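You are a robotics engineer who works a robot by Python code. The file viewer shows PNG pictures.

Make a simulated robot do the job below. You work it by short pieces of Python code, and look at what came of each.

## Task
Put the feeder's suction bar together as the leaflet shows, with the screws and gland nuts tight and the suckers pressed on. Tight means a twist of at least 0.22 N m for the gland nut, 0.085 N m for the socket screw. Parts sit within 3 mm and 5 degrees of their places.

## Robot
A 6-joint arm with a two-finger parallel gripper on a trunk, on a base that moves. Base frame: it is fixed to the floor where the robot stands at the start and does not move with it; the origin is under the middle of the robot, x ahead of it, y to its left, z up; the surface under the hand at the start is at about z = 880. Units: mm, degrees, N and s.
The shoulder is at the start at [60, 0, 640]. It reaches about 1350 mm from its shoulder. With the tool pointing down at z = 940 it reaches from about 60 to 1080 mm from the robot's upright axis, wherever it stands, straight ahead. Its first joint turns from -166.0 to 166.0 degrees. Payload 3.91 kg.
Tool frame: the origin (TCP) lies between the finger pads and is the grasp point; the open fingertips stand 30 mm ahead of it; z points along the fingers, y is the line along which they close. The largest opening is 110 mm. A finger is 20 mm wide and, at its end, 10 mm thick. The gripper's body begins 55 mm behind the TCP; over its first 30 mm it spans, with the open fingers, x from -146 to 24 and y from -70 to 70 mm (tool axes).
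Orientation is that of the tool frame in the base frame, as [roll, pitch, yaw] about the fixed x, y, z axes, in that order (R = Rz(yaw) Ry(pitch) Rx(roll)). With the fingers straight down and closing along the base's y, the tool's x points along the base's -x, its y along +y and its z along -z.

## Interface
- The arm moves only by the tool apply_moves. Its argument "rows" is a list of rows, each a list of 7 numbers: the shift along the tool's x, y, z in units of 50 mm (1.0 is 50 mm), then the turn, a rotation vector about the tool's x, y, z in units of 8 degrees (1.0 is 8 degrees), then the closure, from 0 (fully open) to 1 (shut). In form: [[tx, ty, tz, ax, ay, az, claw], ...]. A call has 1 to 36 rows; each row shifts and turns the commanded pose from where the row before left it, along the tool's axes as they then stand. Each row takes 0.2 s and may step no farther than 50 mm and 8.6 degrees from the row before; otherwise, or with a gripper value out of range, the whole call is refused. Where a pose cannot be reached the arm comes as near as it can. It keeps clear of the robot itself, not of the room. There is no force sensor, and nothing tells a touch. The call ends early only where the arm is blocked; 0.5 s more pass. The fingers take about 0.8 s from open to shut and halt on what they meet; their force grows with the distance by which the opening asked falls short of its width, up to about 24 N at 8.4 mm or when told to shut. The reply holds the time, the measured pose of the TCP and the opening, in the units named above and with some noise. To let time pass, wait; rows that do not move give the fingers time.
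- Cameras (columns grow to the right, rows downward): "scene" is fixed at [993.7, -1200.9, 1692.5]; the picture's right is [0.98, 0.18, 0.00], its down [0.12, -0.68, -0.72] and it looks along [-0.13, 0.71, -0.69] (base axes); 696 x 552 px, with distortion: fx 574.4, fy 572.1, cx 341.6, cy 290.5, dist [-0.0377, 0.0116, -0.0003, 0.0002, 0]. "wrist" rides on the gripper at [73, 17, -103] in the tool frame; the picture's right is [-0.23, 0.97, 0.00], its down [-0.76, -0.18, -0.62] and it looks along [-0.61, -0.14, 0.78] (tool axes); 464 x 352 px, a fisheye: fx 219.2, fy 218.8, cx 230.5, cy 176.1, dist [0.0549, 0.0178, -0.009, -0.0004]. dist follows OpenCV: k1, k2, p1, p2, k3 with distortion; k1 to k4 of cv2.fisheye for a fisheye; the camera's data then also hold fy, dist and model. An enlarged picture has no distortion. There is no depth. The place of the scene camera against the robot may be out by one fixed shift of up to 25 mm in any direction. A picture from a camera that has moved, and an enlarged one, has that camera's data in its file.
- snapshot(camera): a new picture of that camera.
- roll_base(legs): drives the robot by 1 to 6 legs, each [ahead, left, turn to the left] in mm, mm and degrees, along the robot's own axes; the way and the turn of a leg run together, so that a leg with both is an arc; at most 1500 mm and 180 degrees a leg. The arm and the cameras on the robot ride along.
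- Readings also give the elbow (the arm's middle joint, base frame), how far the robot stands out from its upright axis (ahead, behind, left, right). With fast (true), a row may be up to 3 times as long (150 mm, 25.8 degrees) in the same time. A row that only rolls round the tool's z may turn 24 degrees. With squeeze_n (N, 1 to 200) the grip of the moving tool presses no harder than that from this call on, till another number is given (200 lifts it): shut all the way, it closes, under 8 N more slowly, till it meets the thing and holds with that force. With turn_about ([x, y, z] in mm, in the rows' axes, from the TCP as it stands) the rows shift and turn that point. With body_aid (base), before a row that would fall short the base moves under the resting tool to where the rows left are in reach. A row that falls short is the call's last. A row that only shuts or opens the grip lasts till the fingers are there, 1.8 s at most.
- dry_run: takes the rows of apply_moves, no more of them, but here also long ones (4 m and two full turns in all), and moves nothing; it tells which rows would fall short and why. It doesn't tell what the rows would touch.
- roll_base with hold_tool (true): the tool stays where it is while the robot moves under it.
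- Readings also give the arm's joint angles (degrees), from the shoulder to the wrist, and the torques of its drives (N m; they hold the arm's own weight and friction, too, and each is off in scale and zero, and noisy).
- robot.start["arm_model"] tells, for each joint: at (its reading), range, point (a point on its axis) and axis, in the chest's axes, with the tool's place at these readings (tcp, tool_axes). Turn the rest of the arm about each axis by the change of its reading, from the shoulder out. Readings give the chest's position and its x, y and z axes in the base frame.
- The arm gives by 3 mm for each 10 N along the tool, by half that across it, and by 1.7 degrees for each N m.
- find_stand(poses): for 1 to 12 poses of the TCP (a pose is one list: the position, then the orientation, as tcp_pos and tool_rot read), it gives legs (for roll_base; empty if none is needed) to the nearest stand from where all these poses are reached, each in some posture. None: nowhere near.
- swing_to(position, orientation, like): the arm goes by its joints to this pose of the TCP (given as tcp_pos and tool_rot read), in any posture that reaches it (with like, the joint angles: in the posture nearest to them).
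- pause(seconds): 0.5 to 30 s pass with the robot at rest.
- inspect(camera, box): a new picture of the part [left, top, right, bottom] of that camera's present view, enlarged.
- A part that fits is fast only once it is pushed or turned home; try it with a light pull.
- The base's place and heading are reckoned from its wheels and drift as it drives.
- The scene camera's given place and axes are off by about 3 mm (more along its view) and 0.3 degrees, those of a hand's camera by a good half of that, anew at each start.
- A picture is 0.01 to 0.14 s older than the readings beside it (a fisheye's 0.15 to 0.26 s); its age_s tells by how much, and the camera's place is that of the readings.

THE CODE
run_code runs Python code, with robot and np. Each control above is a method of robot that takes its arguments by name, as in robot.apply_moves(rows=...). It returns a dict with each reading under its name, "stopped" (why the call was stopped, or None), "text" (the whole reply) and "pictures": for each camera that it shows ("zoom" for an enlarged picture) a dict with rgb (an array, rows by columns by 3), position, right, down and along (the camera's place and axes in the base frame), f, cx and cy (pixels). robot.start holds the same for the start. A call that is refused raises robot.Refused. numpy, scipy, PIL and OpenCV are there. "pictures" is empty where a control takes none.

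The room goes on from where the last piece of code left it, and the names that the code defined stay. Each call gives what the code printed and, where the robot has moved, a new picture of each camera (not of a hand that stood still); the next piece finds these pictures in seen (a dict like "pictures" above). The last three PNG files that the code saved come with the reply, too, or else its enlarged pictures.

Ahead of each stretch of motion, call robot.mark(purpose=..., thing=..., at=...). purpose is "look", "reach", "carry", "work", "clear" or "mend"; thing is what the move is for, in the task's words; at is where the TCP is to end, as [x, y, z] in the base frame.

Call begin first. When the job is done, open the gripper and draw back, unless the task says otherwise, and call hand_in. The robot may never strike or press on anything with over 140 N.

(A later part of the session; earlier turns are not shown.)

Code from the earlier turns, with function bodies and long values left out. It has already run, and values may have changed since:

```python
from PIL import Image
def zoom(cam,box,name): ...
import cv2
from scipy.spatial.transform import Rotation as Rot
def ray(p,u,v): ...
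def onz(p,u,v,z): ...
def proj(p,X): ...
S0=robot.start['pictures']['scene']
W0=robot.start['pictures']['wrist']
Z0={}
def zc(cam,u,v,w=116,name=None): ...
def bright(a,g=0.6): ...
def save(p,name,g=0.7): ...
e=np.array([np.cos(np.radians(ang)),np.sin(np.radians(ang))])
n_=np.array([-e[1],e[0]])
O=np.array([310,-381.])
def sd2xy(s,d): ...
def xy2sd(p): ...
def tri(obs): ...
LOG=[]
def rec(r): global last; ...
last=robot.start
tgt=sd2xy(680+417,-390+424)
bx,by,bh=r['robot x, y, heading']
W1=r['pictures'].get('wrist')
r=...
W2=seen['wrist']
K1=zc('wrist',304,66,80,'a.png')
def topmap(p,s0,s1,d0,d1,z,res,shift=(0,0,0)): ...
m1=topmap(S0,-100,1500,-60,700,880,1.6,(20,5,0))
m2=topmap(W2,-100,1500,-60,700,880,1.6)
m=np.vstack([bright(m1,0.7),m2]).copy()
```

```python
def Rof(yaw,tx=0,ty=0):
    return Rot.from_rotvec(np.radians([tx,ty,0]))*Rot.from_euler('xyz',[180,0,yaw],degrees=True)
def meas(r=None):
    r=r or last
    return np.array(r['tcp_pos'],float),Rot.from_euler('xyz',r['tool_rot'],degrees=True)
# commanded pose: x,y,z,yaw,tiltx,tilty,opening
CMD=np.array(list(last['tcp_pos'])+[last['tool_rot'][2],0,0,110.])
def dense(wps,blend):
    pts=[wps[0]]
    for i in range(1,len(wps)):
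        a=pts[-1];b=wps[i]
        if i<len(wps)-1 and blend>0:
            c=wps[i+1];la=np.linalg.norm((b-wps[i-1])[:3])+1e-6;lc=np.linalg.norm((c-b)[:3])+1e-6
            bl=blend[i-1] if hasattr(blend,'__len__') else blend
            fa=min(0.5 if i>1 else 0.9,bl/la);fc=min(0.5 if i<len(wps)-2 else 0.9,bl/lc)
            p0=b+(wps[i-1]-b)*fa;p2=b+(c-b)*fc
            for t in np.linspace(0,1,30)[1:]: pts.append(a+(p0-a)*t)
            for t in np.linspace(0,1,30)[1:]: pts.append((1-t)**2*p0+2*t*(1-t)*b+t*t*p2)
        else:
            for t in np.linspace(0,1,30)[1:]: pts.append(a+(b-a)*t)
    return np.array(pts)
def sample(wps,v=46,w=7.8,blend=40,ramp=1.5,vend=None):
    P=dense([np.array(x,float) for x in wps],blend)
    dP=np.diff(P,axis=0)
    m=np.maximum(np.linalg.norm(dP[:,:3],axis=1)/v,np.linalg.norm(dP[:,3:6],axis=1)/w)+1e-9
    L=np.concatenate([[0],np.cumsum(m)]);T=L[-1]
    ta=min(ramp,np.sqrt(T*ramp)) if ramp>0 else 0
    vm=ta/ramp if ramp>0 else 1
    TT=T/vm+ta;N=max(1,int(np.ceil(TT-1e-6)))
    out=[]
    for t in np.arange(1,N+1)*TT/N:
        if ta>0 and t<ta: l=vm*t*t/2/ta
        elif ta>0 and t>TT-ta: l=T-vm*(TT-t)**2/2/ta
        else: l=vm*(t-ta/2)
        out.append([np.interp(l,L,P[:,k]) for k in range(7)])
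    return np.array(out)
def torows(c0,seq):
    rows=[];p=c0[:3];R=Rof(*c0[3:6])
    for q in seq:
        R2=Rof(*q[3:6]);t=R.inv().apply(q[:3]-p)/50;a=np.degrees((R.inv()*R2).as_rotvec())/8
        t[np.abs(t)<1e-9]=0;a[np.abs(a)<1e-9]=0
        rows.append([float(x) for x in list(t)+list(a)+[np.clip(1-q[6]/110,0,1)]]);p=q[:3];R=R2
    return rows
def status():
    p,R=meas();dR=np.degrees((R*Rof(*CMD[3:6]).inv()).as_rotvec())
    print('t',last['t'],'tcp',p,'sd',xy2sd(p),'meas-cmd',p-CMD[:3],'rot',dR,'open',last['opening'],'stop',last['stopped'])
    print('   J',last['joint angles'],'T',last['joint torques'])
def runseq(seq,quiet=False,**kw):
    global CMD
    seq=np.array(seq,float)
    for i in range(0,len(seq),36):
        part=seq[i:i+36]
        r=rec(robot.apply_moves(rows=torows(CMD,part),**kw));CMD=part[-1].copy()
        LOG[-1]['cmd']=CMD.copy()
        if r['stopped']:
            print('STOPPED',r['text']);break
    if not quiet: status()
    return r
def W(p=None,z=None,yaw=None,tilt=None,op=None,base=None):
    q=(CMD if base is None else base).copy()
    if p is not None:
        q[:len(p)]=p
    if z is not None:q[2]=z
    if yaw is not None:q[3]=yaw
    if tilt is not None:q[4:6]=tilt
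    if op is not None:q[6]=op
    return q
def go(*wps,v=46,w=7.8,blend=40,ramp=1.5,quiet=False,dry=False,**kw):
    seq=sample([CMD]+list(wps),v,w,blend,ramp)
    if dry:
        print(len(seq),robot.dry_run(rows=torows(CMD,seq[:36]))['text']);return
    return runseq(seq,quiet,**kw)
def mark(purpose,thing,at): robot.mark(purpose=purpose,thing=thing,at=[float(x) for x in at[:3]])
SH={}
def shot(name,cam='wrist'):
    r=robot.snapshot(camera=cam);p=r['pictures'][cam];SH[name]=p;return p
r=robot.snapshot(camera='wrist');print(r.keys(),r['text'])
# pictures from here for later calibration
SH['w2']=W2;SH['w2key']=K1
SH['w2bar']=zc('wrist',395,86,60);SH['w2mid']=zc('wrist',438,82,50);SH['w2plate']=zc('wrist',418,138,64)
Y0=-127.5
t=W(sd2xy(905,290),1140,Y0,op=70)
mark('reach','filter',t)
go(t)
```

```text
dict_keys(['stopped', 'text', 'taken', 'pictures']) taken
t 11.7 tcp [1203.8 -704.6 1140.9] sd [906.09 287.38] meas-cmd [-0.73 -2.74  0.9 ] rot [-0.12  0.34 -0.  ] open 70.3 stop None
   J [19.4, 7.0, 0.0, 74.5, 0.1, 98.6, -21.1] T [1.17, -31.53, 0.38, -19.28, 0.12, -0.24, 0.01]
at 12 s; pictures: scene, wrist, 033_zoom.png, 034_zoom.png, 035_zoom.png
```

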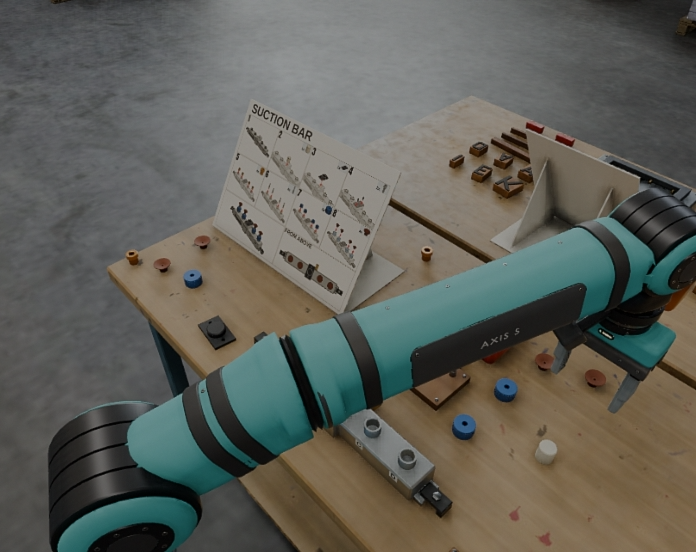

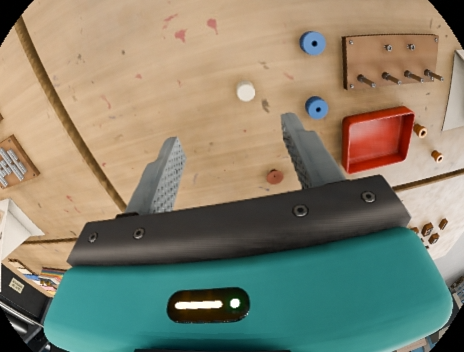

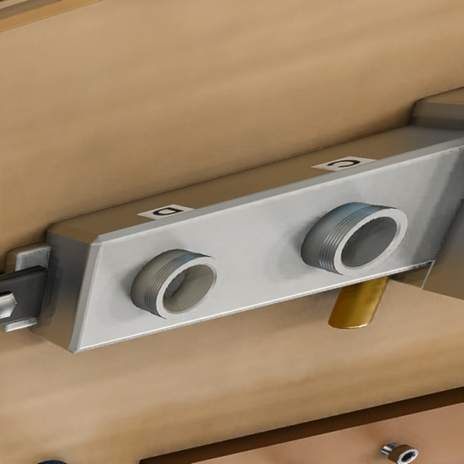

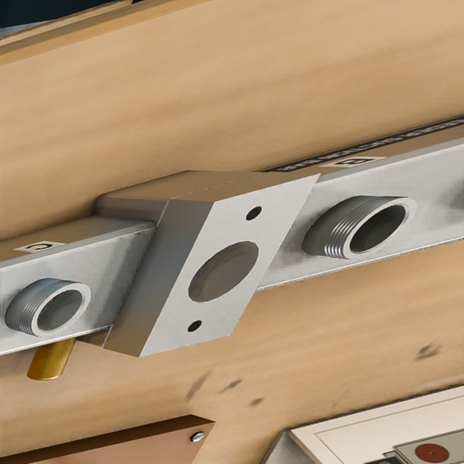

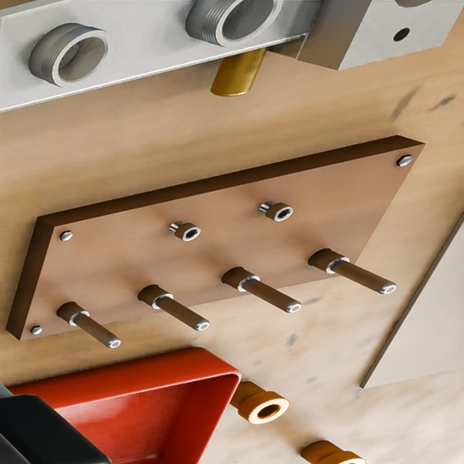

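```python
W3=seen['wrist'];SH['w3']=W3
m=topmap(W3,200,1400,0,700,880,1.3).copy()
Image.fromarray(m).save('a.png')
SH['w3filter']=zc('wrist',246,92,78,'b.png')
SH['w3plate']=zc('wrist',392,62,110,'c.png')
SH['w3nuts']=zc('wrist',314,75,100)
SH['w3bush']=zc('wrist',428,143,50)
SH['w3suck']=zc('wrist',275,177,78)
```

```text
at 12 s; pictures: a.png, b.png, c.png
```

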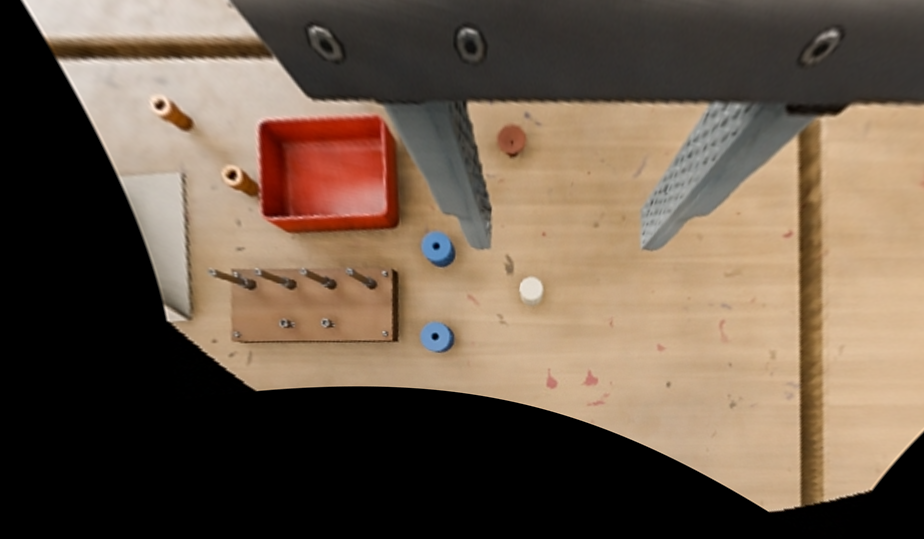

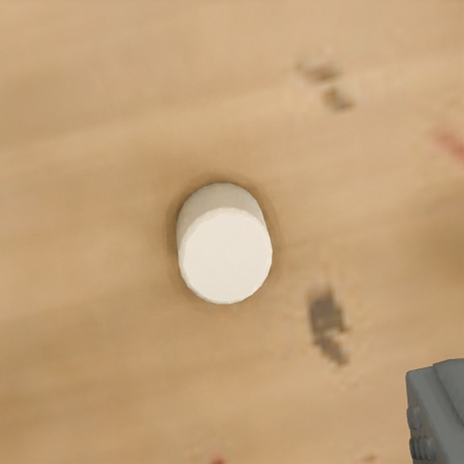

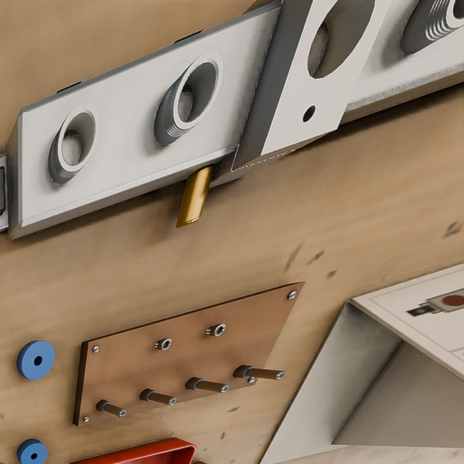

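```python
def zb(cam,box,name=None):
    p=robot.inspect(camera=cam,box=[float(b) for b in box])['pictures']['zoom']
    if name: Image.fromarray(p['rgb']).save(name)
    print(p['f'],p['cx'],p['cy'])
    return p
p1=zb('wrist',[420,60,464,200],'a.png')
p2=zb('wrist',[444,110,464,180],'b.png')
Image.fromarray(topmap(p1,-50,700,200,700,880,1.0)).save('c.png')
```

```text
441.9 -404.4 392.4
950.7 -1171.4 438.9
at 12 s; pictures: a.png, b.png, c.png
```

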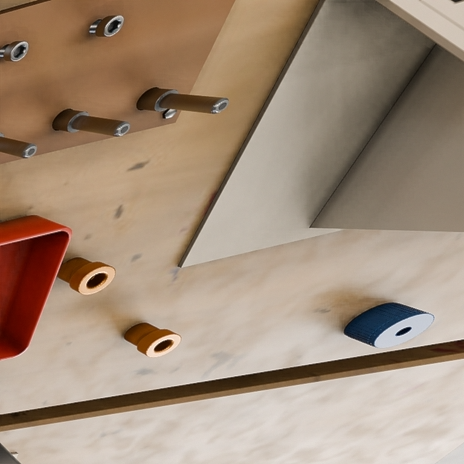

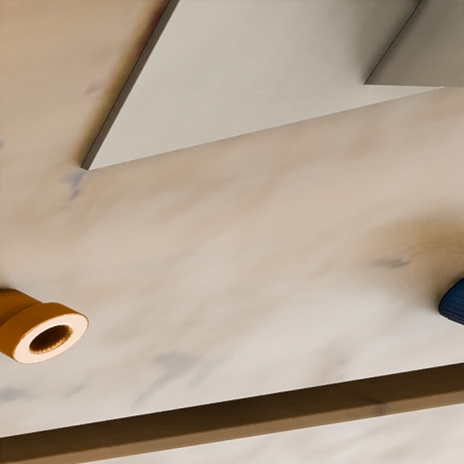

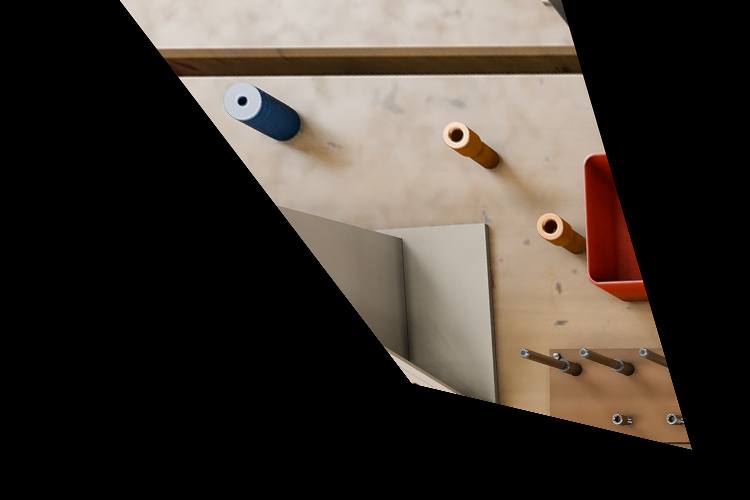

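```python
SH['w3behind']=p1
p1=zb('wrist',[440,40,464,230],'a.png')
Image.fromarray(topmap(p1,-50,700,200,700,880,1.0)).save('c.png')
p2=zb('wrist',[60,120,200,240],'b.png')
```

```text
184.5 68.3 395.3
564.4 542.9 218.7
at 12 s; pictures: a.png, c.png, b.png
```

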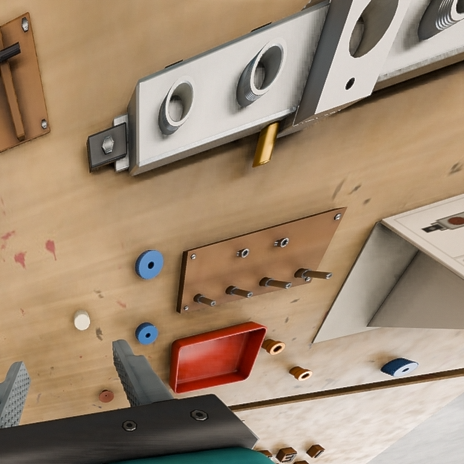

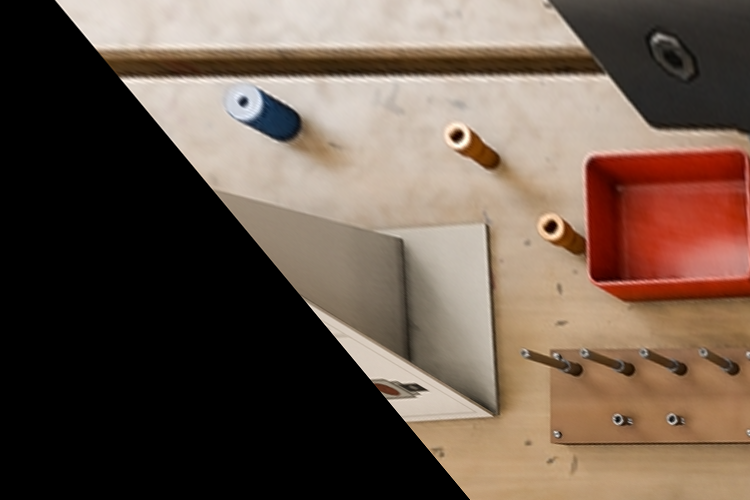

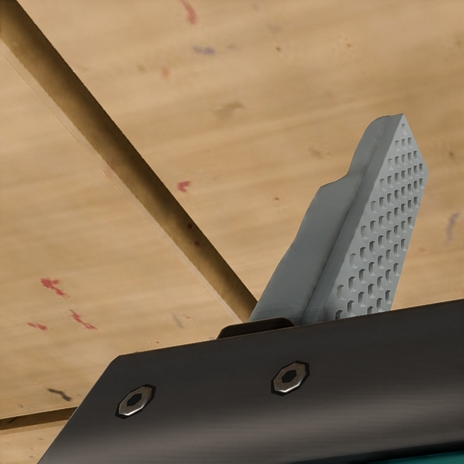

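```python
from scipy.optimize import least_squares
from scipy.ndimage import map_coordinates, gaussian_filter
def camR(p): return np.stack([p['right'],p['down'],p['along']],1)
for p,r in [(W0,robot.start),(W2,LOG[1]),(W3,LOG[2])]:
    P,R=meas(r);print(R.inv().apply(p['position']-P),np.round(R.inv().as_matrix()@camR(p),4).T.ravel()*100)
obs=[]
def ob(pic,**k):
    for n,uv in k.items(): obs.append((pic,n,np.array(uv,float)))
PIC=dict(SH);PIC.update({'s_'+k:v for k,v in Z0.items()})
ob('s_mid',cFL=(190,267),cFR=(299,372),cRR=(508,213),hF=(274,297),hR=(422,185),bore=(349,241),B=(176,94),C=(537,423))
ob('s_CD',D=(439,342))
ob('s_plateL',st1=(300,104),st2=(421,194),st3=(546,287),st4=(681,385),sc1=(298,349),sc2=(422,445))
ob('s_nuts',nut2=(476,164),nut3=(227,383))
ob('s_filter',filt=(354,254))
ob('s_bush23',bush2=(331,154),bush3=(356,386))
ob('w2mid',hF=(254,213),hR=(195,327),bore=(224,271),B=(383,228),cFL=(319,175),cFR=(215,202),cRR=(142,357))
ob('w2bar',D=(189,286),C=(370,240))
ob('w2plate',st4=(114,344),st3=(202,325),st2=(295,307),st1=(389,289),sc2=(191,233),sc1=(283,213),bush3=(268,411))
ob('w3plate',st4=(122,413),st3=(173,401),st2=(226,388),st1=(280,375),sc2=(166,344),sc1=(220,330),nut3=(38,360),nut2=(35,454),C=(198,91),D=(78,139),hR=(309,114))
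ob('w3filter',filt=(226,257))
ob('w3behind',bush3=(96,280),bush2=(163,346),st1=(221,105),st2=(123,129),sc1=(114,25))
CAL={'s':np.zeros(6),'w':np.zeros(6)}
def isw(p): return abs(p['position'][2]-1692.5)>1
def corr(p,cal=None,extra=None):
    cal=cal or CAL
    q=dict(p);R=camR(p);U,_,Vt=np.linalg.svd(R);R=U@Vt;pos=np.array(p['position'],float)
    if isw(p):
        c=cal['w'];pos=pos+R@c[:3];R=R@Rot.from_rotvec(np.radians(c[3:])).as_matrix()
    else:
        c=cal['s'];pos=pos+c[:3];R=Rot.from_rotvec(np.radians(c[3:])).as_matrix()@R
    if extra is not None:
        pos=pos+extra[:3];R=Rot.from_rotvec(np.radians(extra[3:])).as_matrix()@R
    q['position']=pos;q['right'],q['down'],q['along']=R.T
    return q
def BA(obs,PT=None):
    names=sorted({o[1] for o in obs})
    X0=[]
    for n in names:
        o=[x for x in obs if x[1]==n and isw(PIC[x[0]])][0];X0.append(onz(PIC[o[0]],*o[2],920))
    def f(x):
        cal={'s':x[:6],'w':x[6:12]};X=x[12:].reshape(-1,3);res=[]
        C={k:corr(PIC[k],cal) for k in {o[0] for o in obs}}
        for k,n,uv in obs: res+=list((proj(C[k],X[names.index(n)])[0]-uv)/0.8)
        res+=list(x[6:9]/1.5)+list(x[9:12]/0.17)+list(x[:3]/40)+list(x[3:5]/0.35)+[x[5]/3]
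        return np.array(res)
    s=least_squares(f,np.concatenate([CAL['s'],CAL['w'],np.ravel(X0)]),loss='soft_l1')
    print(s.x[:6],s.x[6:12],np.sqrt(np.mean(s.fun**2)))
    for (k,n,uv),rr in zip(obs,s.fun[:2*len(obs)].reshape(-1,2)):
        if np.abs(rr).max()>2: print('  bad',k,n,rr)
    return {'s':s.x[:6],'w':s.x[6:12]},dict(zip(names,s.x[12:].reshape(-1,3)))
CAL,PT=BA(obs)
for k,v in PT.items(): print(k,v,xy2sd(v))
```

```text
[  74.21   18.17 -103.07] [-22.55  97.42  -0.05 -76.16 -17.66 -62.35 -60.74 -14.02  78.18]
[  73.37   19.31 -104.07] [-22.71  97.38  -0.14 -76.21 -17.86 -62.23 -60.63 -14.03  78.26]
[  73.58   16.04 -103.96] [-23.    97.32   0.1  -76.11 -17.92 -62.34 -60.65 -14.4   78.18]
[-23.24  17.12   2.16  -0.21  -0.22  -0.63] [ 0.02  0.04  0.04 -0.03 -0.12  0.53] 0.5203351538101172
B [ 825.14 -607.89  943.76] [546.81 133.6 ]
C [ 937.47 -693.74  940.18] [688.19 133.86]
D [ 994.61 -737.73  938.67] [760.3  133.75]
bore [ 881.02 -649.87  945.45] [616.7 134.3]
bush2 [ 994.26 -225.79  913.03] [448.38 539.69]
bush3 [1009.9  -342.89  911.18] [532.07 456.31]
cFL [ 840.65 -664.23  943.91] [593.41  98.34]
cFR [ 875.1  -691.82  944.41] [637.54  97.42]
cRR [ 921.78 -635.    947.53] [639.98 170.91]
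filt [1208.12 -670.81  913.89] [888.95 316.82]
hF [ 864.5  -670.29  944.67] [616.02 108.05]
hR [ 897.42 -627.87  944.85] [616.32 161.74]
nut2 [1148.61 -564.04  913.3 ] [776.74 365.3 ]
nut3 [1081.32 -643.26  904.77] [771.58 261.49]
sc1 [ 949.86 -520.86  911.45] [592.78 278.56]
sc2 [ 989.08 -550.24  910.75] [641.78 279.13]
st1 [ 941.03 -450.99  943.11] [543.24 328.62]
st2 [ 980.41 -481.99  943.39] [593.35 328.  ]
st3 [1019.26 -510.44  941.19] [641.49 329.08]
st4 [1059.   -540.81  941.34] [691.51 329.18]
at 12 s; pictures: none, as the robot has not moved
```

```python
L_=[]
for i in range(5):
    r=rec(robot.pause(seconds=0.5));p=zc('wrist',246,92,78)
    L_.append(p)
    print(r['t'],r['tcp_pos'],r['tool_rot'],r['joint angles'],p['position'],np.round(p['along']*100,2),np.round(p['right']*100,2),r['robot x, y, heading'],r['chest position'])
g=lambda p:cv2.cvtColor(p['rgb'],cv2.COLOR_RGB2GRAY).astype(np.float32)
for p in L_: print(cv2.phaseCorrelate(g(SH['w3filter']),g(p)))
print(CMD)
```

```text
12.2 [1203.8, -704.6, 1140.9] [179.8, -0.3, -127.5] [19.4, 7.1, 0.0, 74.5, 0.1, 98.6, -21.1] [1146.9 -752.9 1245.4] [ 47.86  39.17 -78.58] [-63.22  77.49   0.12] [602.5, -1094.4, 50.4] [643.9, -1043.8, 638.9]
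12.7 [1203.8, -704.6, 1140.9] [179.8, -0.3, -127.5] [19.4, 7.1, 0.0, 74.5, 0.1, 98.6, -21.1] [1147.  -752.9 1245.4] [ 47.86  39.17 -78.58] [-63.22  77.49   0.12] [602.5, -1094.4, 50.4] [643.9, -1043.8, 638.9]
13.2 [1203.8, -704.6, 1140.9] [179.8, -0.3, -127.5] [19.4, 7.1, 0.0, 74.5, 0.1, 98.6, -21.1] [1147.  -752.9 1245.4] [ 47.86  39.17 -78.58] [-63.22  77.49   0.11] [602.5, -1094.4, 50.4] [643.9, -1043.8, 638.9]
13.8 [1203.8, -704.5, 1140.9] [179.8, -0.3, -127.5] [19.4, 7.1, 0.0, 74.5, 0.1, 98.6, -21.1] [1146.9 -752.9 1245.4] [ 47.86  39.17 -78.58] [-63.22  77.48   0.12] [602.5, -1094.4, 50.4] [643.9, -1043.8, 638.9]
14.3 [1203.8, -704.5, 1140.9] [179.8, -0.3, -127.5] [19.4, 7.1, 0.0, 74.5, 0.1, 98.6, -21.1] [1146.9 -752.9 1245.4] [ 47.86  39.17 -78.58] [-63.22  77.48   0.12] [602.5, -1094.4, 50.4] [643.9, -1043.8, 638.9]
((-0.08704853771038756, 0.3799888265407674), 0.8968610318501791)
((-0.05469647543813494, 0.3898723027735116), 0.8954753731356727)
((-0.047782847492584324, 0.41383388282366695), 0.8952124664518568)
((-0.11299675527828867, 0.40714877294615803), 0.8939530657397377)
((-0.11683875913939801, 0.4075149566898517), 0.8953326847818163)
[1204.53 -701.86 1140.   -127.5     0.      0.     70.  ]
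at 14 s; pictures: scene, wrist, 052_zoom.png, 054_zoom.png, 056_zoom.png
```

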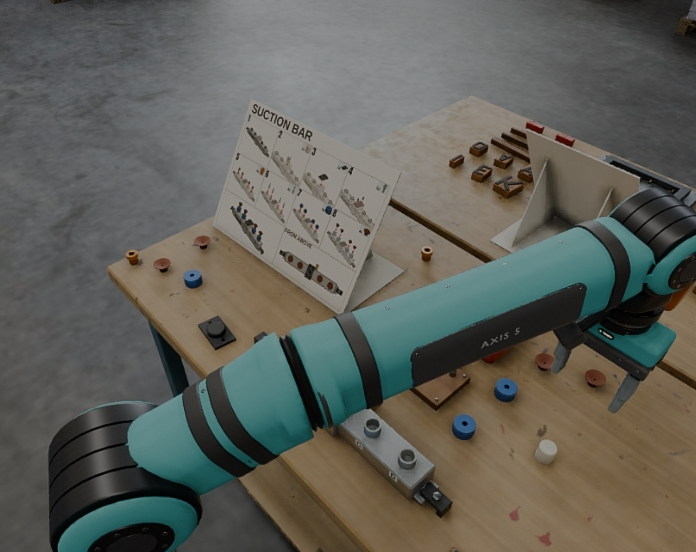

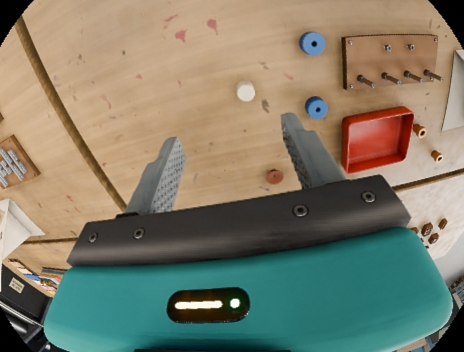

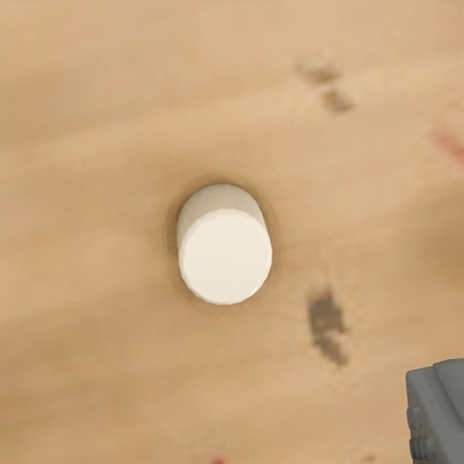

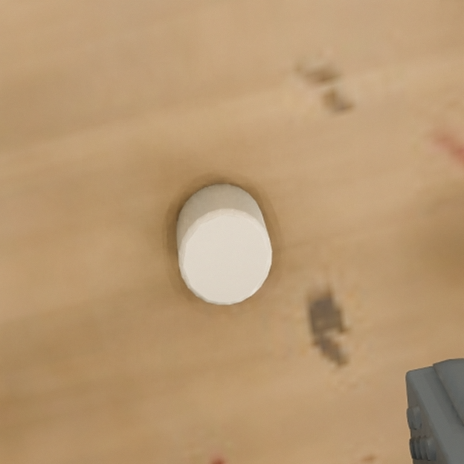

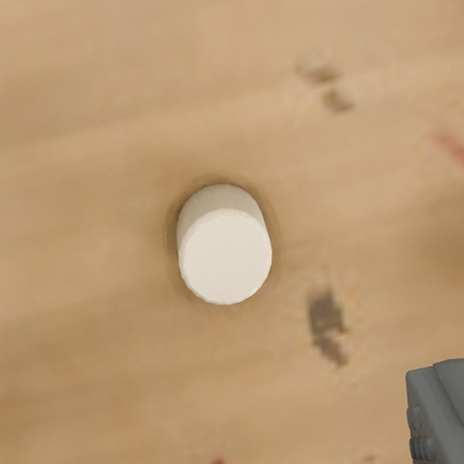

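```python
def circ(C,r,th,ax=None):
    P=np.stack([r*np.cos(th),r*np.sin(th),0*th],1)
    if ax is not None: P=ax.apply(P)
    return P+C
def edgefit(p,C,r,rng=5,arc=None,pol=0,fixr=False,sig=0.9,n=120,its=4):
    """fit a level circle at height C[2]; arc=(a0,a1) degrees measured from the side that faces the camera; pol>0: brighter outside"""
    img=np.stack([gaussian_filter(p['rgb'][...,k].astype(float),sig) for k in range(3)],-1)
    img=255*(np.clip(img,1,255)/255)**0.7
    C=np.array(C,float);a0=np.arctan2(*(p['position']-C)[1::-1])
    if arc is None: th=a0+np.linspace(0,2*np.pi,n,endpoint=False)
    else:
        arcs=arc if hasattr(arc[0],'__len__') else [arc]
        th=a0+np.radians(np.concatenate([np.linspace(a,b,max(5,int(n*abs(b-a)/360))) for a,b in arcs]))
    H,Wd=img.shape[:2]
    for it in range(its):
        q=proj(p,circ(C,r,th));t=proj(p,circ(C,r,th+1e-3))-q;t/=np.linalg.norm(t,axis=1)[:,None]
        N=np.stack([t[:,1],-t[:,0]],1);dr=(proj(p,circ(C,r+0.01,th))-q)/0.01
        N*=np.sign((N*dr).sum(1))[:,None]
        R_=rng if it<2 else min(rng,2.0)
        s=np.arange(-R_-0.5,R_+0.51,0.25)
        pts=q[:,None,:]+s[None,:,None]*N[:,None,:]
        pr=np.stack([map_coordinates(img[...,k],[pts[...,1],pts[...,0]],order=3,mode='nearest') for k in range(3)],-1)
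        gr=np.gradient(pr,axis=1)*4
        g_=np.linalg.norm(gr,axis=2) if pol==0 else np.clip(pol*gr.sum(2)/1.73,0,None)
        i=np.argmax(g_[:,2:-2],1)+2;ii=np.arange(len(th))
        a,b,c=g_[ii,i-1],g_[ii,i],g_[ii,i+1]
        off=s[i]+0.25*np.clip(0.5*(a-c)/(a-2*b+c-1e-9),-1,1)
        ok=(b>=a)&(b>=c)&(b>1.0)&(q[:,0]>3)&(q[:,0]<Wd-4)&(q[:,1]>3)&(q[:,1]<H-4)
        if ok.sum()<6: return None
        wgt=np.sqrt(np.clip(b/np.median(b[ok]),0,1))*ok
        J=np.stack([((proj(p,circ(C+[0.01,0,0],r,th))-q)*N).sum(1)/0.01,((proj(p,circ(C+[0,0.01,0],r,th))-q)*N).sum(1)/0.01,(dr*N).sum(1)],1)
        if fixr: J=J[:,:2]
        w_=wgt.copy()
        for k in range(15):
            x=np.linalg.lstsq(J*w_[:,None],off*w_,rcond=None)[0];rs=off-J@x
            sc=max(0.4,2.0*0.75**k);w_=wgt/np.sqrt(1+(rs/sc)**2)**(1 if k<6 else 2)
        C=C+[x[0],x[1],0]
        if not fixr: r=r+x[2]
    inl=ok&(np.abs(rs)<0.8)
    return dict(C=C,r=r,uv=proj(p,C)[0],inl=inl.mean(),rms=float(np.sqrt(np.mean(rs[inl]**2))) if inl.any() else 9,pts=(q+off[:,None]*N)[inl])
def overlay(p,circs,scale=1.5,g=0.7,crop=None,pts=None,lines=None):
    im=bright(p['rgb'],g if not isw(p) else 1.0);x0=y0=0
    if crop: x0,y0,x1,y1=[int(c) for c in crop];x0=max(x0,0);y0=max(y0,0);im=im[y0:y1,x0:x1]
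    im=cv2.resize(im,None,fx=scale,fy=scale,interpolation=cv2.INTER_CUBIC)
    T=lambda q:((q-[x0,y0]+0.5)*scale-0.5)
    for C,r in circs:
        for q in T(proj(p,circ(np.array(C,float),r,np.linspace(0,2*np.pi,48,endpoint=False)))):
            if np.all(np.abs(q)<1e4): cv2.circle(im,tuple(int(round(a*8)) for a in q),6,(0,255,0),-1,cv2.LINE_AA,3)
    for X in (pts if pts is not None else []):
        q=T(proj(p,X))[0];cv2.drawMarker(im,tuple(int(round(a)) for a in q),(255,0,255),cv2.MARKER_CROSS,9,1)
    for Ln in (lines or []):
        q=T(proj(p,Ln));cv2.polylines(im,[np.round(q*8).astype(np.int32)],False,(0,255,255),1,cv2.LINE_AA,3)
    return im
def out(im,name): Image.fromarray(im).save(name)
def fit_px(pic,u,v,z,r,**k):
    p=corr(PIC[pic]);f=edgefit(p,onz(p,u,v,z),r,**k)
    print(pic,'C',f['C'],'sd',xy2sd(f['C']),'r %.2f inl %.2f rms %.2f'%(f['r'],f['inl'],f['rms']));return f
F=[fit_px('s_mid',349,241,945,14.5),fit_px('s_mid',274,297,945,3,rng=3),fit_px('s_mid',422,185,945,3,rng=3),fit_px('s_mid',176,94,941,10,rng=3),fit_px('s_mid',537,423,941,10.3,rng=3),fit_px('s_mid',176,94,941,13,rng=3),fit_px('s_mid',537,423,941,13.3,rng=3)]
out(overlay(corr(PIC['s_mid']),[(f['C'],f['r']) for f in F]),'a.png')
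F=[fit_px('w3filter',226,257,913,13.8,arc=(-180,180))]
out(overlay(corr(PIC['w3filter']),[(F[0]['C']-[0,0,h],F[0]['r']) for h in (0,30)],3,crop=(150,160,310,320)),'b.png')
F=[fit_px('s_filter',354,258,912,14,arc=(90,270))]
out(overlay(corr(PIC['s_filter']),[(F[0]['C']-[0,0,h],F[0]['r']) for h in (0,30)],3,crop=(250,190,440,380)),'c.png')
```

```text
s_mid C [ 880.83 -649.14  945.  ] sd [616.1  134.77] r 14.03 inl 1.00 rms 0.18
s_mid C [ 864.33 -670.29  945.  ] sd [615.89 107.94] r 2.93 inl 1.00 rms 0.05
s_mid C [ 897.31 -627.97  945.  ] sd [616.29 161.59] r 2.93 inl 1.00 rms 0.06
s_mid C [ 824.55 -605.96  941.  ] sd [545.17 134.77] r 10.15 inl 0.99 rms 0.16
s_mid C [ 937.34 -693.55  941.  ] sd [687.98 133.94] r 10.15 inl 0.93 rms 0.20
s_mid C [ 824.36 -605.31  941.  ] sd [544.62 135.17] r 13.37 inl 0.84 rms 0.24
s_mid C [ 937.31 -693.05  941.  ] sd [687.64 134.32] r 13.39 inl 0.82 rms 0.30
w3filter C [1208.42 -670.94  913.  ] sd [889.27 316.9 ] r 13.67 inl 0.95 rms 0.24
s_filter C [1208.35 -670.48  912.  ] sd [888.94 317.22] r 13.55 inl 0.83 rms 0.26
at 14 s; pictures: a.png, b.png, c.png
```

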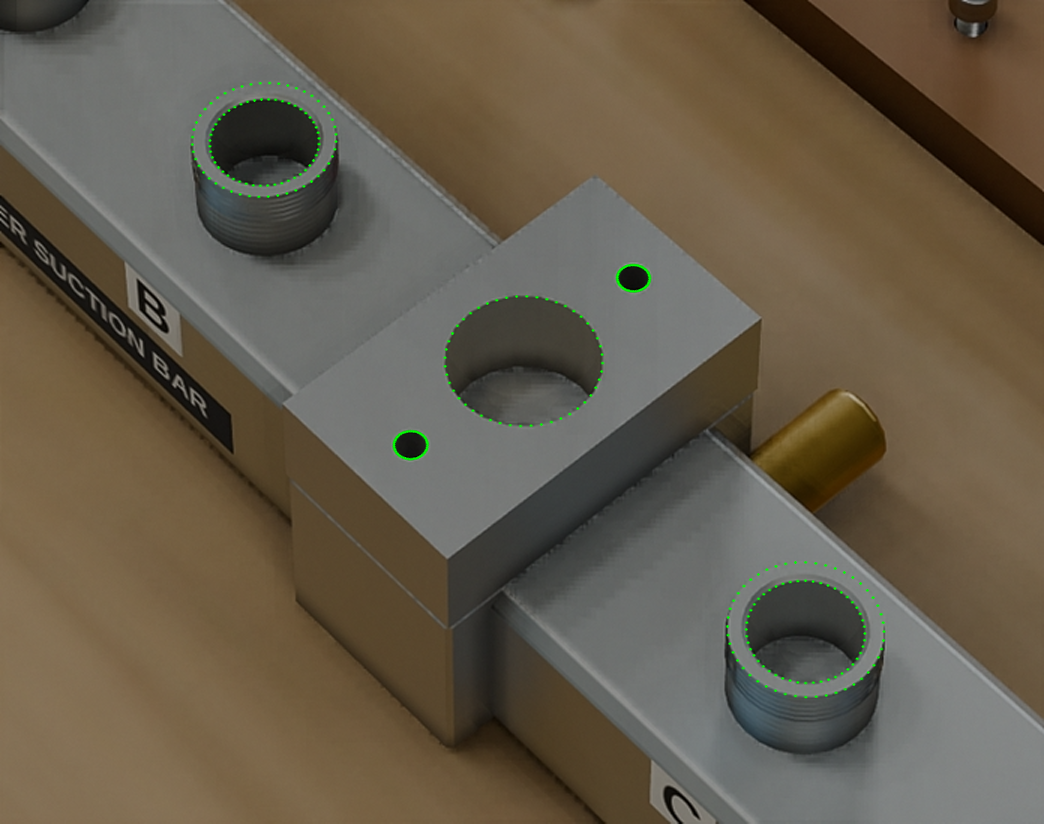

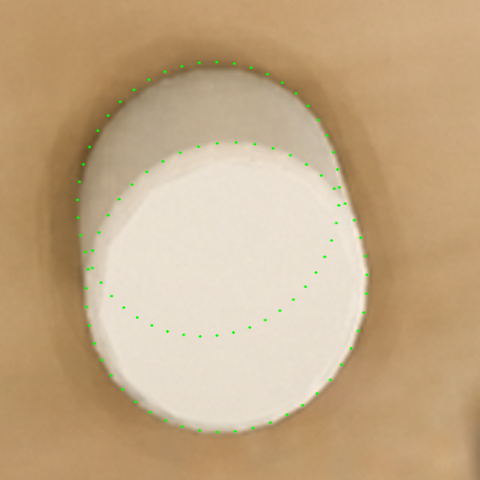

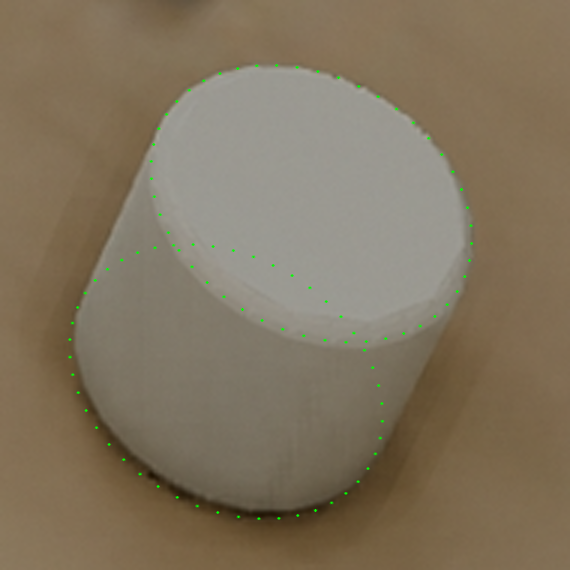

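```python
def zscan(p,C,r,arc,z0,z1,step=0.1,top=4):
    img=np.stack([gaussian_filter(p['rgb'][...,k].astype(float),0.9) for k in range(3)],-1);img=255*(np.clip(img,1,255)/255)**0.7
    C=np.array(C,float);a0=np.arctan2(*(p['position']-C)[1::-1]);th=a0+np.radians(np.linspace(*arc,30))
    zs=np.arange(z0,z1,step);V=[]
    for z in zs:
        q=proj(p,circ([C[0],C[1],z],r,th));V.append([map_coordinates(img[...,k],[q[:,1],q[:,0]],order=1).mean() for k in range(3)])
    G=np.linalg.norm(np.gradient(np.array(V),axis=0),axis=1)/step;G=gaussian_filter(G,1.5)
    idx=[i for i in range(1,len(G)-1) if G[i]>G[i-1] and G[i]>=G[i+1]]
    idx=sorted(idx,key=lambda i:-G[i])[:top]
    return [(round(float(zs[i]),1),round(float(G[i]),1)) for i in sorted(idx)]
p=corr(PIC['s_mid'])
print('bore floor',zscan(p,[880.83,-649.14,945],14.03,(150,210),915,940))
print('seat floor',zscan(p,[937.34,-693.55,941],10.15,(150,210),915,938), 'seat foot',zscan(p,[937.34,-693.55,941],13.5,(-40,40),915,938))
def vert(p,top,bot,z):
    X=onz(p,*top,z);o,d=ray(p,*bot);t=((X-o)[:2]@d[:2])/(d[:2]@d[:2]);return o+t*d
print('block foot',vert(p,(299,372),(303,497),945),'seam',vert(p,(299,372),(300,419),945))
print('filter foot',zscan(corr(PIC['s_filter']),[1208.35,-670.48,912],13.55,(-40,40),875,895))
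F=[fit_px('s_bush23',356,386,910,12.2,arc=(-180,180),rng=3),fit_px('s_bush23',356,386,910,6.5,rng=3)]
print('bush',zscan(corr(PIC['s_bush23']),F[0]['C'],F[0]['r'],(-30,30),875,908),zscan(corr(PIC['s_bush23']),F[0]['C'],9.8,(-30,30),875,900))
out(overlay(corr(PIC['s_bush23']),[(f['C'],f['r']) for f in F],5,crop=(290,340,420,480)),'a.png')
F=[fit_px('s_nuts',227,384,905,19,rng=4),fit_px('s_nuts',227,383,905,4.8,rng=3)]
print('nut',zscan(corr(PIC['s_nuts']),F[0]['C'],F[0]['r'],(-30,30),875,903))
out(overlay(corr(PIC['s_nuts']),[(f['C'],f['r']) for f in F],4,crop=(130,310,320,500)),'b.png')
F=[fit_px('s_cover',349,250,900,17,rng=4),fit_px('s_cover',391,321,887,3.3,rng=3)]
p=corr(PIC['s_cover'])
for uv in [(241,230),(363,173),(470,311),(343,372)]: print(onz(p,*uv,887),xy2sd(onz(p,*uv,887)))
print(vert(p,(343,372),(346,384),887))
out(overlay(p,[],3.5,g=0.5,crop=(220,160,490,400)),'c.png')
```

```text
bore floor [(920.6, 9.6), (923.5, 34.5), (925.3, 12.3), (926.7, 13.1)]
seat floor [(921.0, 8.4), (923.9, 41.6), (925.6, 13.1), (926.7, 13.7)] seat foot [(924.1, 57.1), (926.1, 14.7), (926.7, 14.9), (934.0, 20.4)]
block foot [ 875.81 -692.07  885.57] seam [ 875.28 -692.17  923.29]
filter foot [(876.7, 6.0), (877.0, 5.9), (881.9, 33.3), (883.6, 59.3)]
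s_bush23 C [1009.73 -341.93  910.  ] sd [531.34 456.96] r 12.05 inl 0.82 rms 0.27
s_bush23 C [1009.81 -341.98  910.  ] sd [531.44 456.98] r 6.72 inl 0.63 rms 0.19
bush [(885.7, 23.3), (887.2, 28.1), (889.0, 10.4), (900.6, 16.2)] [(883.5, 24.1), (884.9, 29.8), (886.5, 10.8), (898.3, 15.7)]
s_nuts C [1081.14 -643.31  905.  ] sd [771.47 261.34] r 17.77 inl 0.97 rms 0.26
s_nuts C [1081.16 -643.29  905.  ] sd [771.47 261.36] r 4.48 inl 0.99 rms 0.16
nut [(881.7, 8.8), (884.1, 70.0), (900.3, 17.9), (901.4, 15.9)]
s_cover C [ 618.9  -507.99  900.  ] sd [322.37  87.3 ] r 17.76 inl 0.82 rms 0.26
s_cover C [ 636.04 -523.37  887.  ] sd [345.33  85.53] r 3.32 inl 0.86 rms 0.15
[ 576.38 -494.62  887.  ] [280.5   72.02]
[ 606.86 -463.63  887.  ] [285.82 115.16]
[ 659.17 -515.35  887.  ] [358.81 105.97]
[ 628.03 -546.15  887.  ] [352.85  62.58]
[ 628.09 -546.12  881.26]
at 14 s; pictures: a.png, b.png, c.png
```

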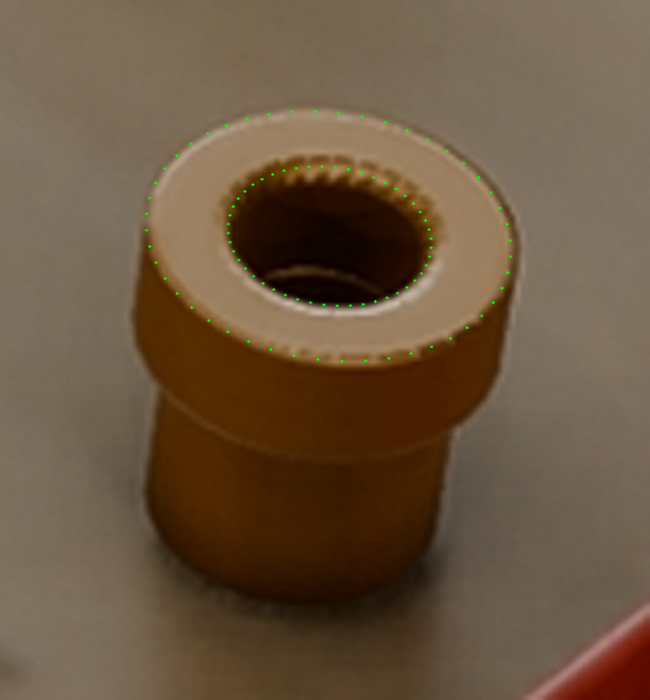

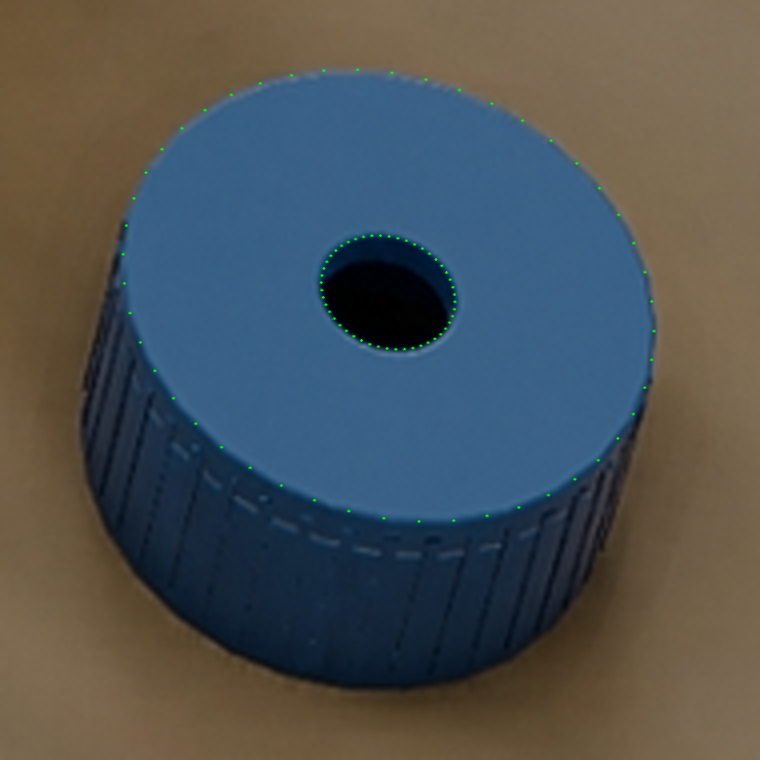

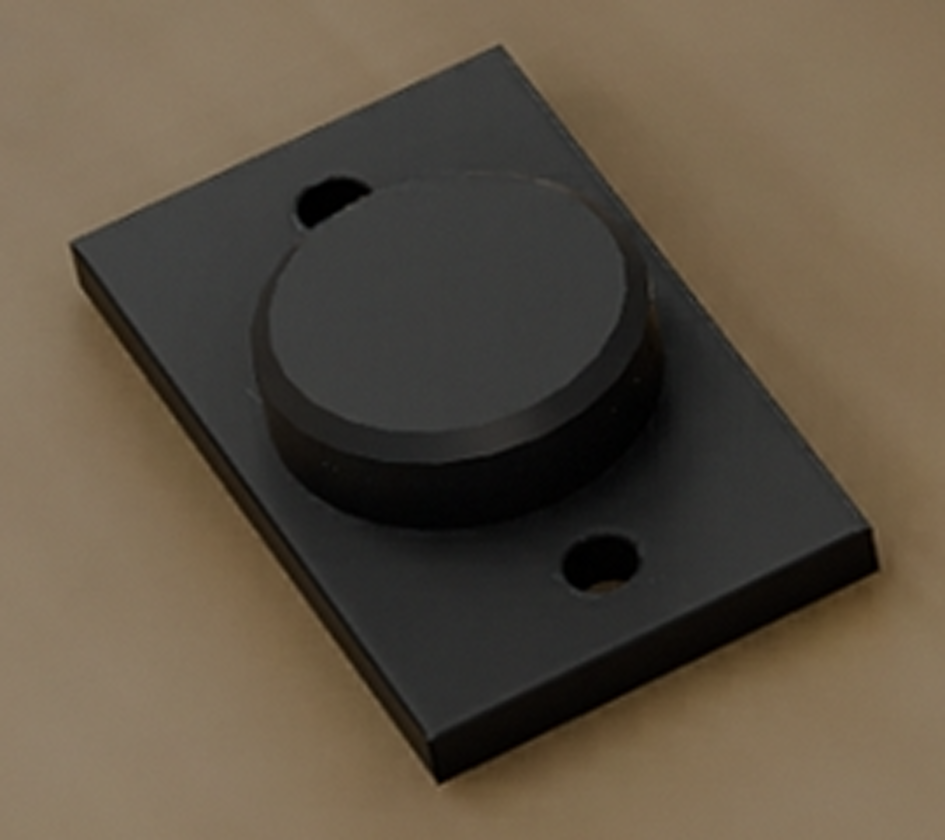

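```python
FILT=np.array([1208.4,-670.7,913.])
t=W(FILT[:2],957,Y0,op=48)
mark('reach','filter',W(FILT[:2],936))
go(t)
def zat(X,w=None,cam='wrist',name=None,size=None):
    """enlarged picture around the point X (size: mm to cover)"""
    base=corr(WR() if cam=='wrist' else S0)
    u,v=proj(base,X)[0]
    if cam=='scene': return zc('scene',u,v,w or 116,name)
    return zc('wrist',float(np.clip(u,5,459)),float(np.clip(v,5,347)),w or 78,name)
_WR={}
def WR():
    if _WR.get('t')!=last['t']:
        _WR['t']=last['t'];_WR['p']=robot.snapshot(camera='wrist')['pictures']['wrist']
    return _WR['p']
PIC['w4filter']=zat(FILT-[0,0,10],110,name='a.png')
PIC['s4filter']=zat(FILT+[0,0,10],cam='scene',name='b.png')
```

```text
t 16.5 tcp [1203.2 -671.2  954.6] sd [885.29 313.51] meas-cmd [-5.2 -0.5 -2.4] rot [-0.16  0.12 -0.1 ] open 47.7 stop None
   J [17.0, 7.7, 0.0, 93.1, 0.0, 79.1, -18.7] T [0.71, -33.37, 0.12, -19.99, 0.04, -0.39, 0.03]
at 17 s; pictures: scene, wrist, a.png, b.png
```

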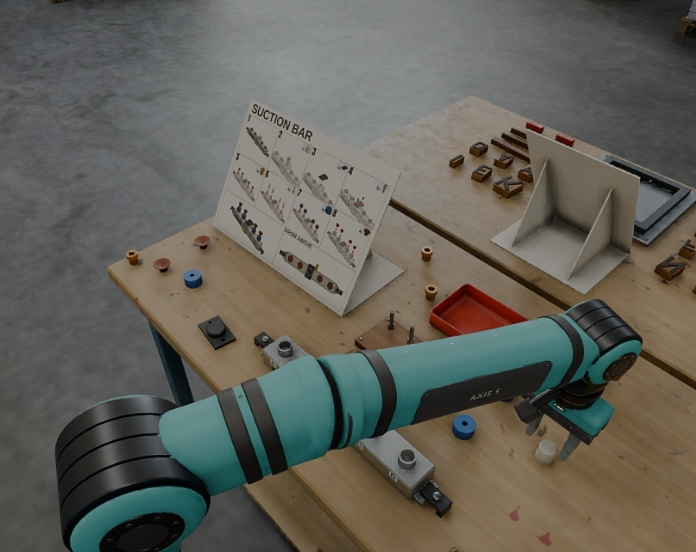

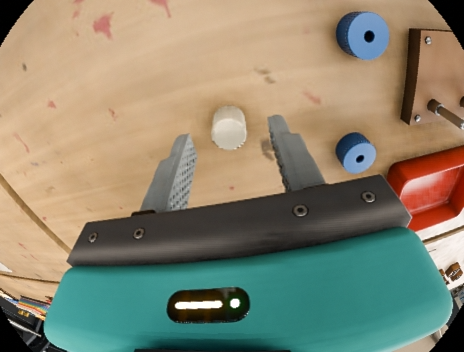

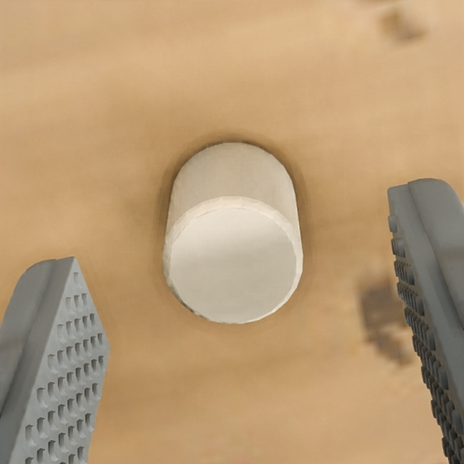

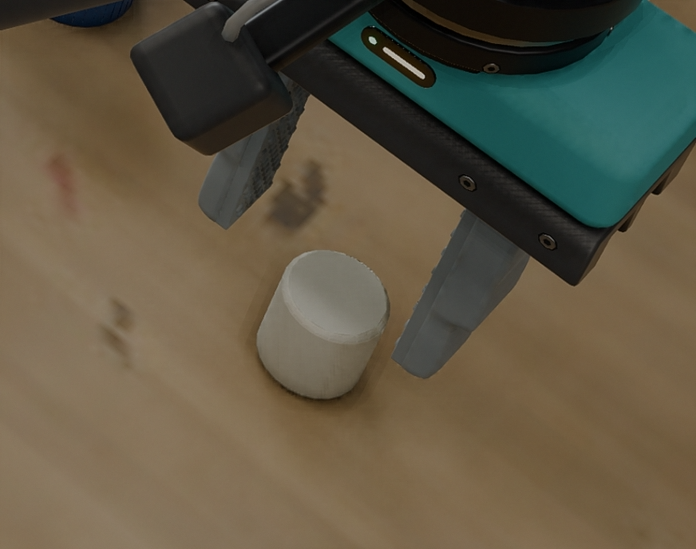

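```python
MT=np.array([73,17,-103.])
RC=np.array([[-0.2275,0.9738,0],[-0.7616,-0.178,-0.623],[-0.6067,-0.1415,0.7821]]).T
U,_,Vt=np.linalg.svd(RC);RC=U@Vt
def tcp_from_cam(p):
    R=camR(p)@RC.T;return np.array(p['position'])-R@MT,Rot.from_matrix(R)
for p,r in [(W0,robot.start),(W2,LOG[1]),(W3,LOG[2]),(PIC['w4filter'],last)]:
    P,R=tcp_from_cam(p);print(P,R.as_euler('xyz',degrees=True),r['tcp_pos'],r['tool_rot'],r.get('cmd'))
PIC['w4nut3']=zc('wrist',365,36,66,'a.png');PIC['w4nut2']=zc('wrist',357,155,60,'b.png');PIC['w4plate']=zc('wrist',437,85,54,'c.png')
f=fit_px('w4filter',233,259,913,13.6)
f=fit_px('s4filter',336,296,912,13.6,arc=(90,270))
```

```text
[ 423.48 -415.76 1237.81] [ 179.99   -0.07 -179.99] [424.6, -417.1, 1237.7] [180.0, -0.1, 179.9] None
[ 1193.7  -1027.25  1239.22] [ 179.92   -0.13 -129.28] [1195.9, -1028.5, 1238.2] [180.0, -0.1, -129.3] None
[1204.43 -705.85 1141.9 ] [ 179.87   -0.29 -127.65] [1203.8, -704.6, 1140.9] [179.8, -0.3, -127.5] [1204.53 -701.86 1140.   -127.5     0.      0.     70.  ]
[1205.25 -671.65  955.75] [ 179.95   -0.1  -127.63] [1203.2, -671.2, 954.6] [-180.0, -0.2, -127.6] None
w4filter C [1207.32 -671.55  913.  ] sd [888.77 315.74] r 13.36 inl 0.80 rms 0.30
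s4filter C [1208.29 -670.1   912.  ] sd [888.65 317.48] r 13.12 inl 0.78 rms 0.31
at 17 s; pictures: a.png, b.png, c.png
```

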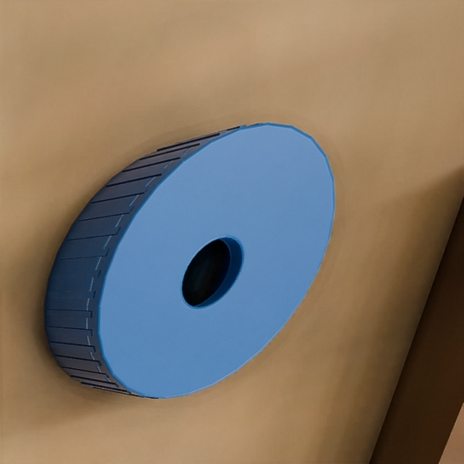

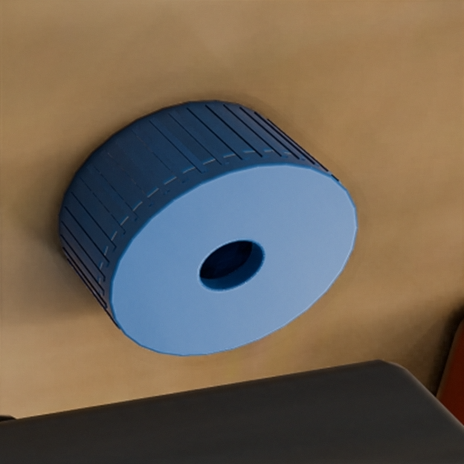

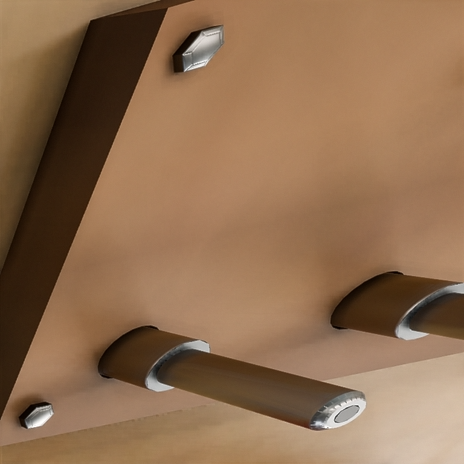

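```python
def toolcam(p):
    """the picture's camera in tool axes (nominal mount)"""
    q=dict(p);q['position']=MT.copy();q['right'],q['down'],q['along']=RC.T;return q
p=PIC['w4filter'];tc=toolcam(p)
def fingerlines(op):
    L=[]
    for sg in(-1,1):
        y=sg*op/2
        L.append(np.array([[10,y,0],[10,y,30],[-10,y,30],[-10,y,0]],float))
        L.append(np.array([[10,y,30],[10,y+sg*10,30],[10,y+sg*10,20]],float))
    return L
im=cv2.resize(p['rgb'],None,fx=2,fy=2,interpolation=cv2.INTER_CUBIC)
for Ln in fingerlines(48):
    q=(proj(tc,Ln)+0.5)*2-0.5;cv2.polylines(im,[np.round(q*8).astype(np.int32)],False,(255,0,0),1,cv2.LINE_AA,3)
out(im,'a.png')
P,R=tcp_from_cam(p)
out(overlay(corr(PIC['s4filter']),[],2.5,crop=(170,120,540,420),lines=[R.apply(Ln)+P for Ln in fingerlines(48)]),'b.png')
```

```text
at 17 s; pictures: a.png, b.png
```

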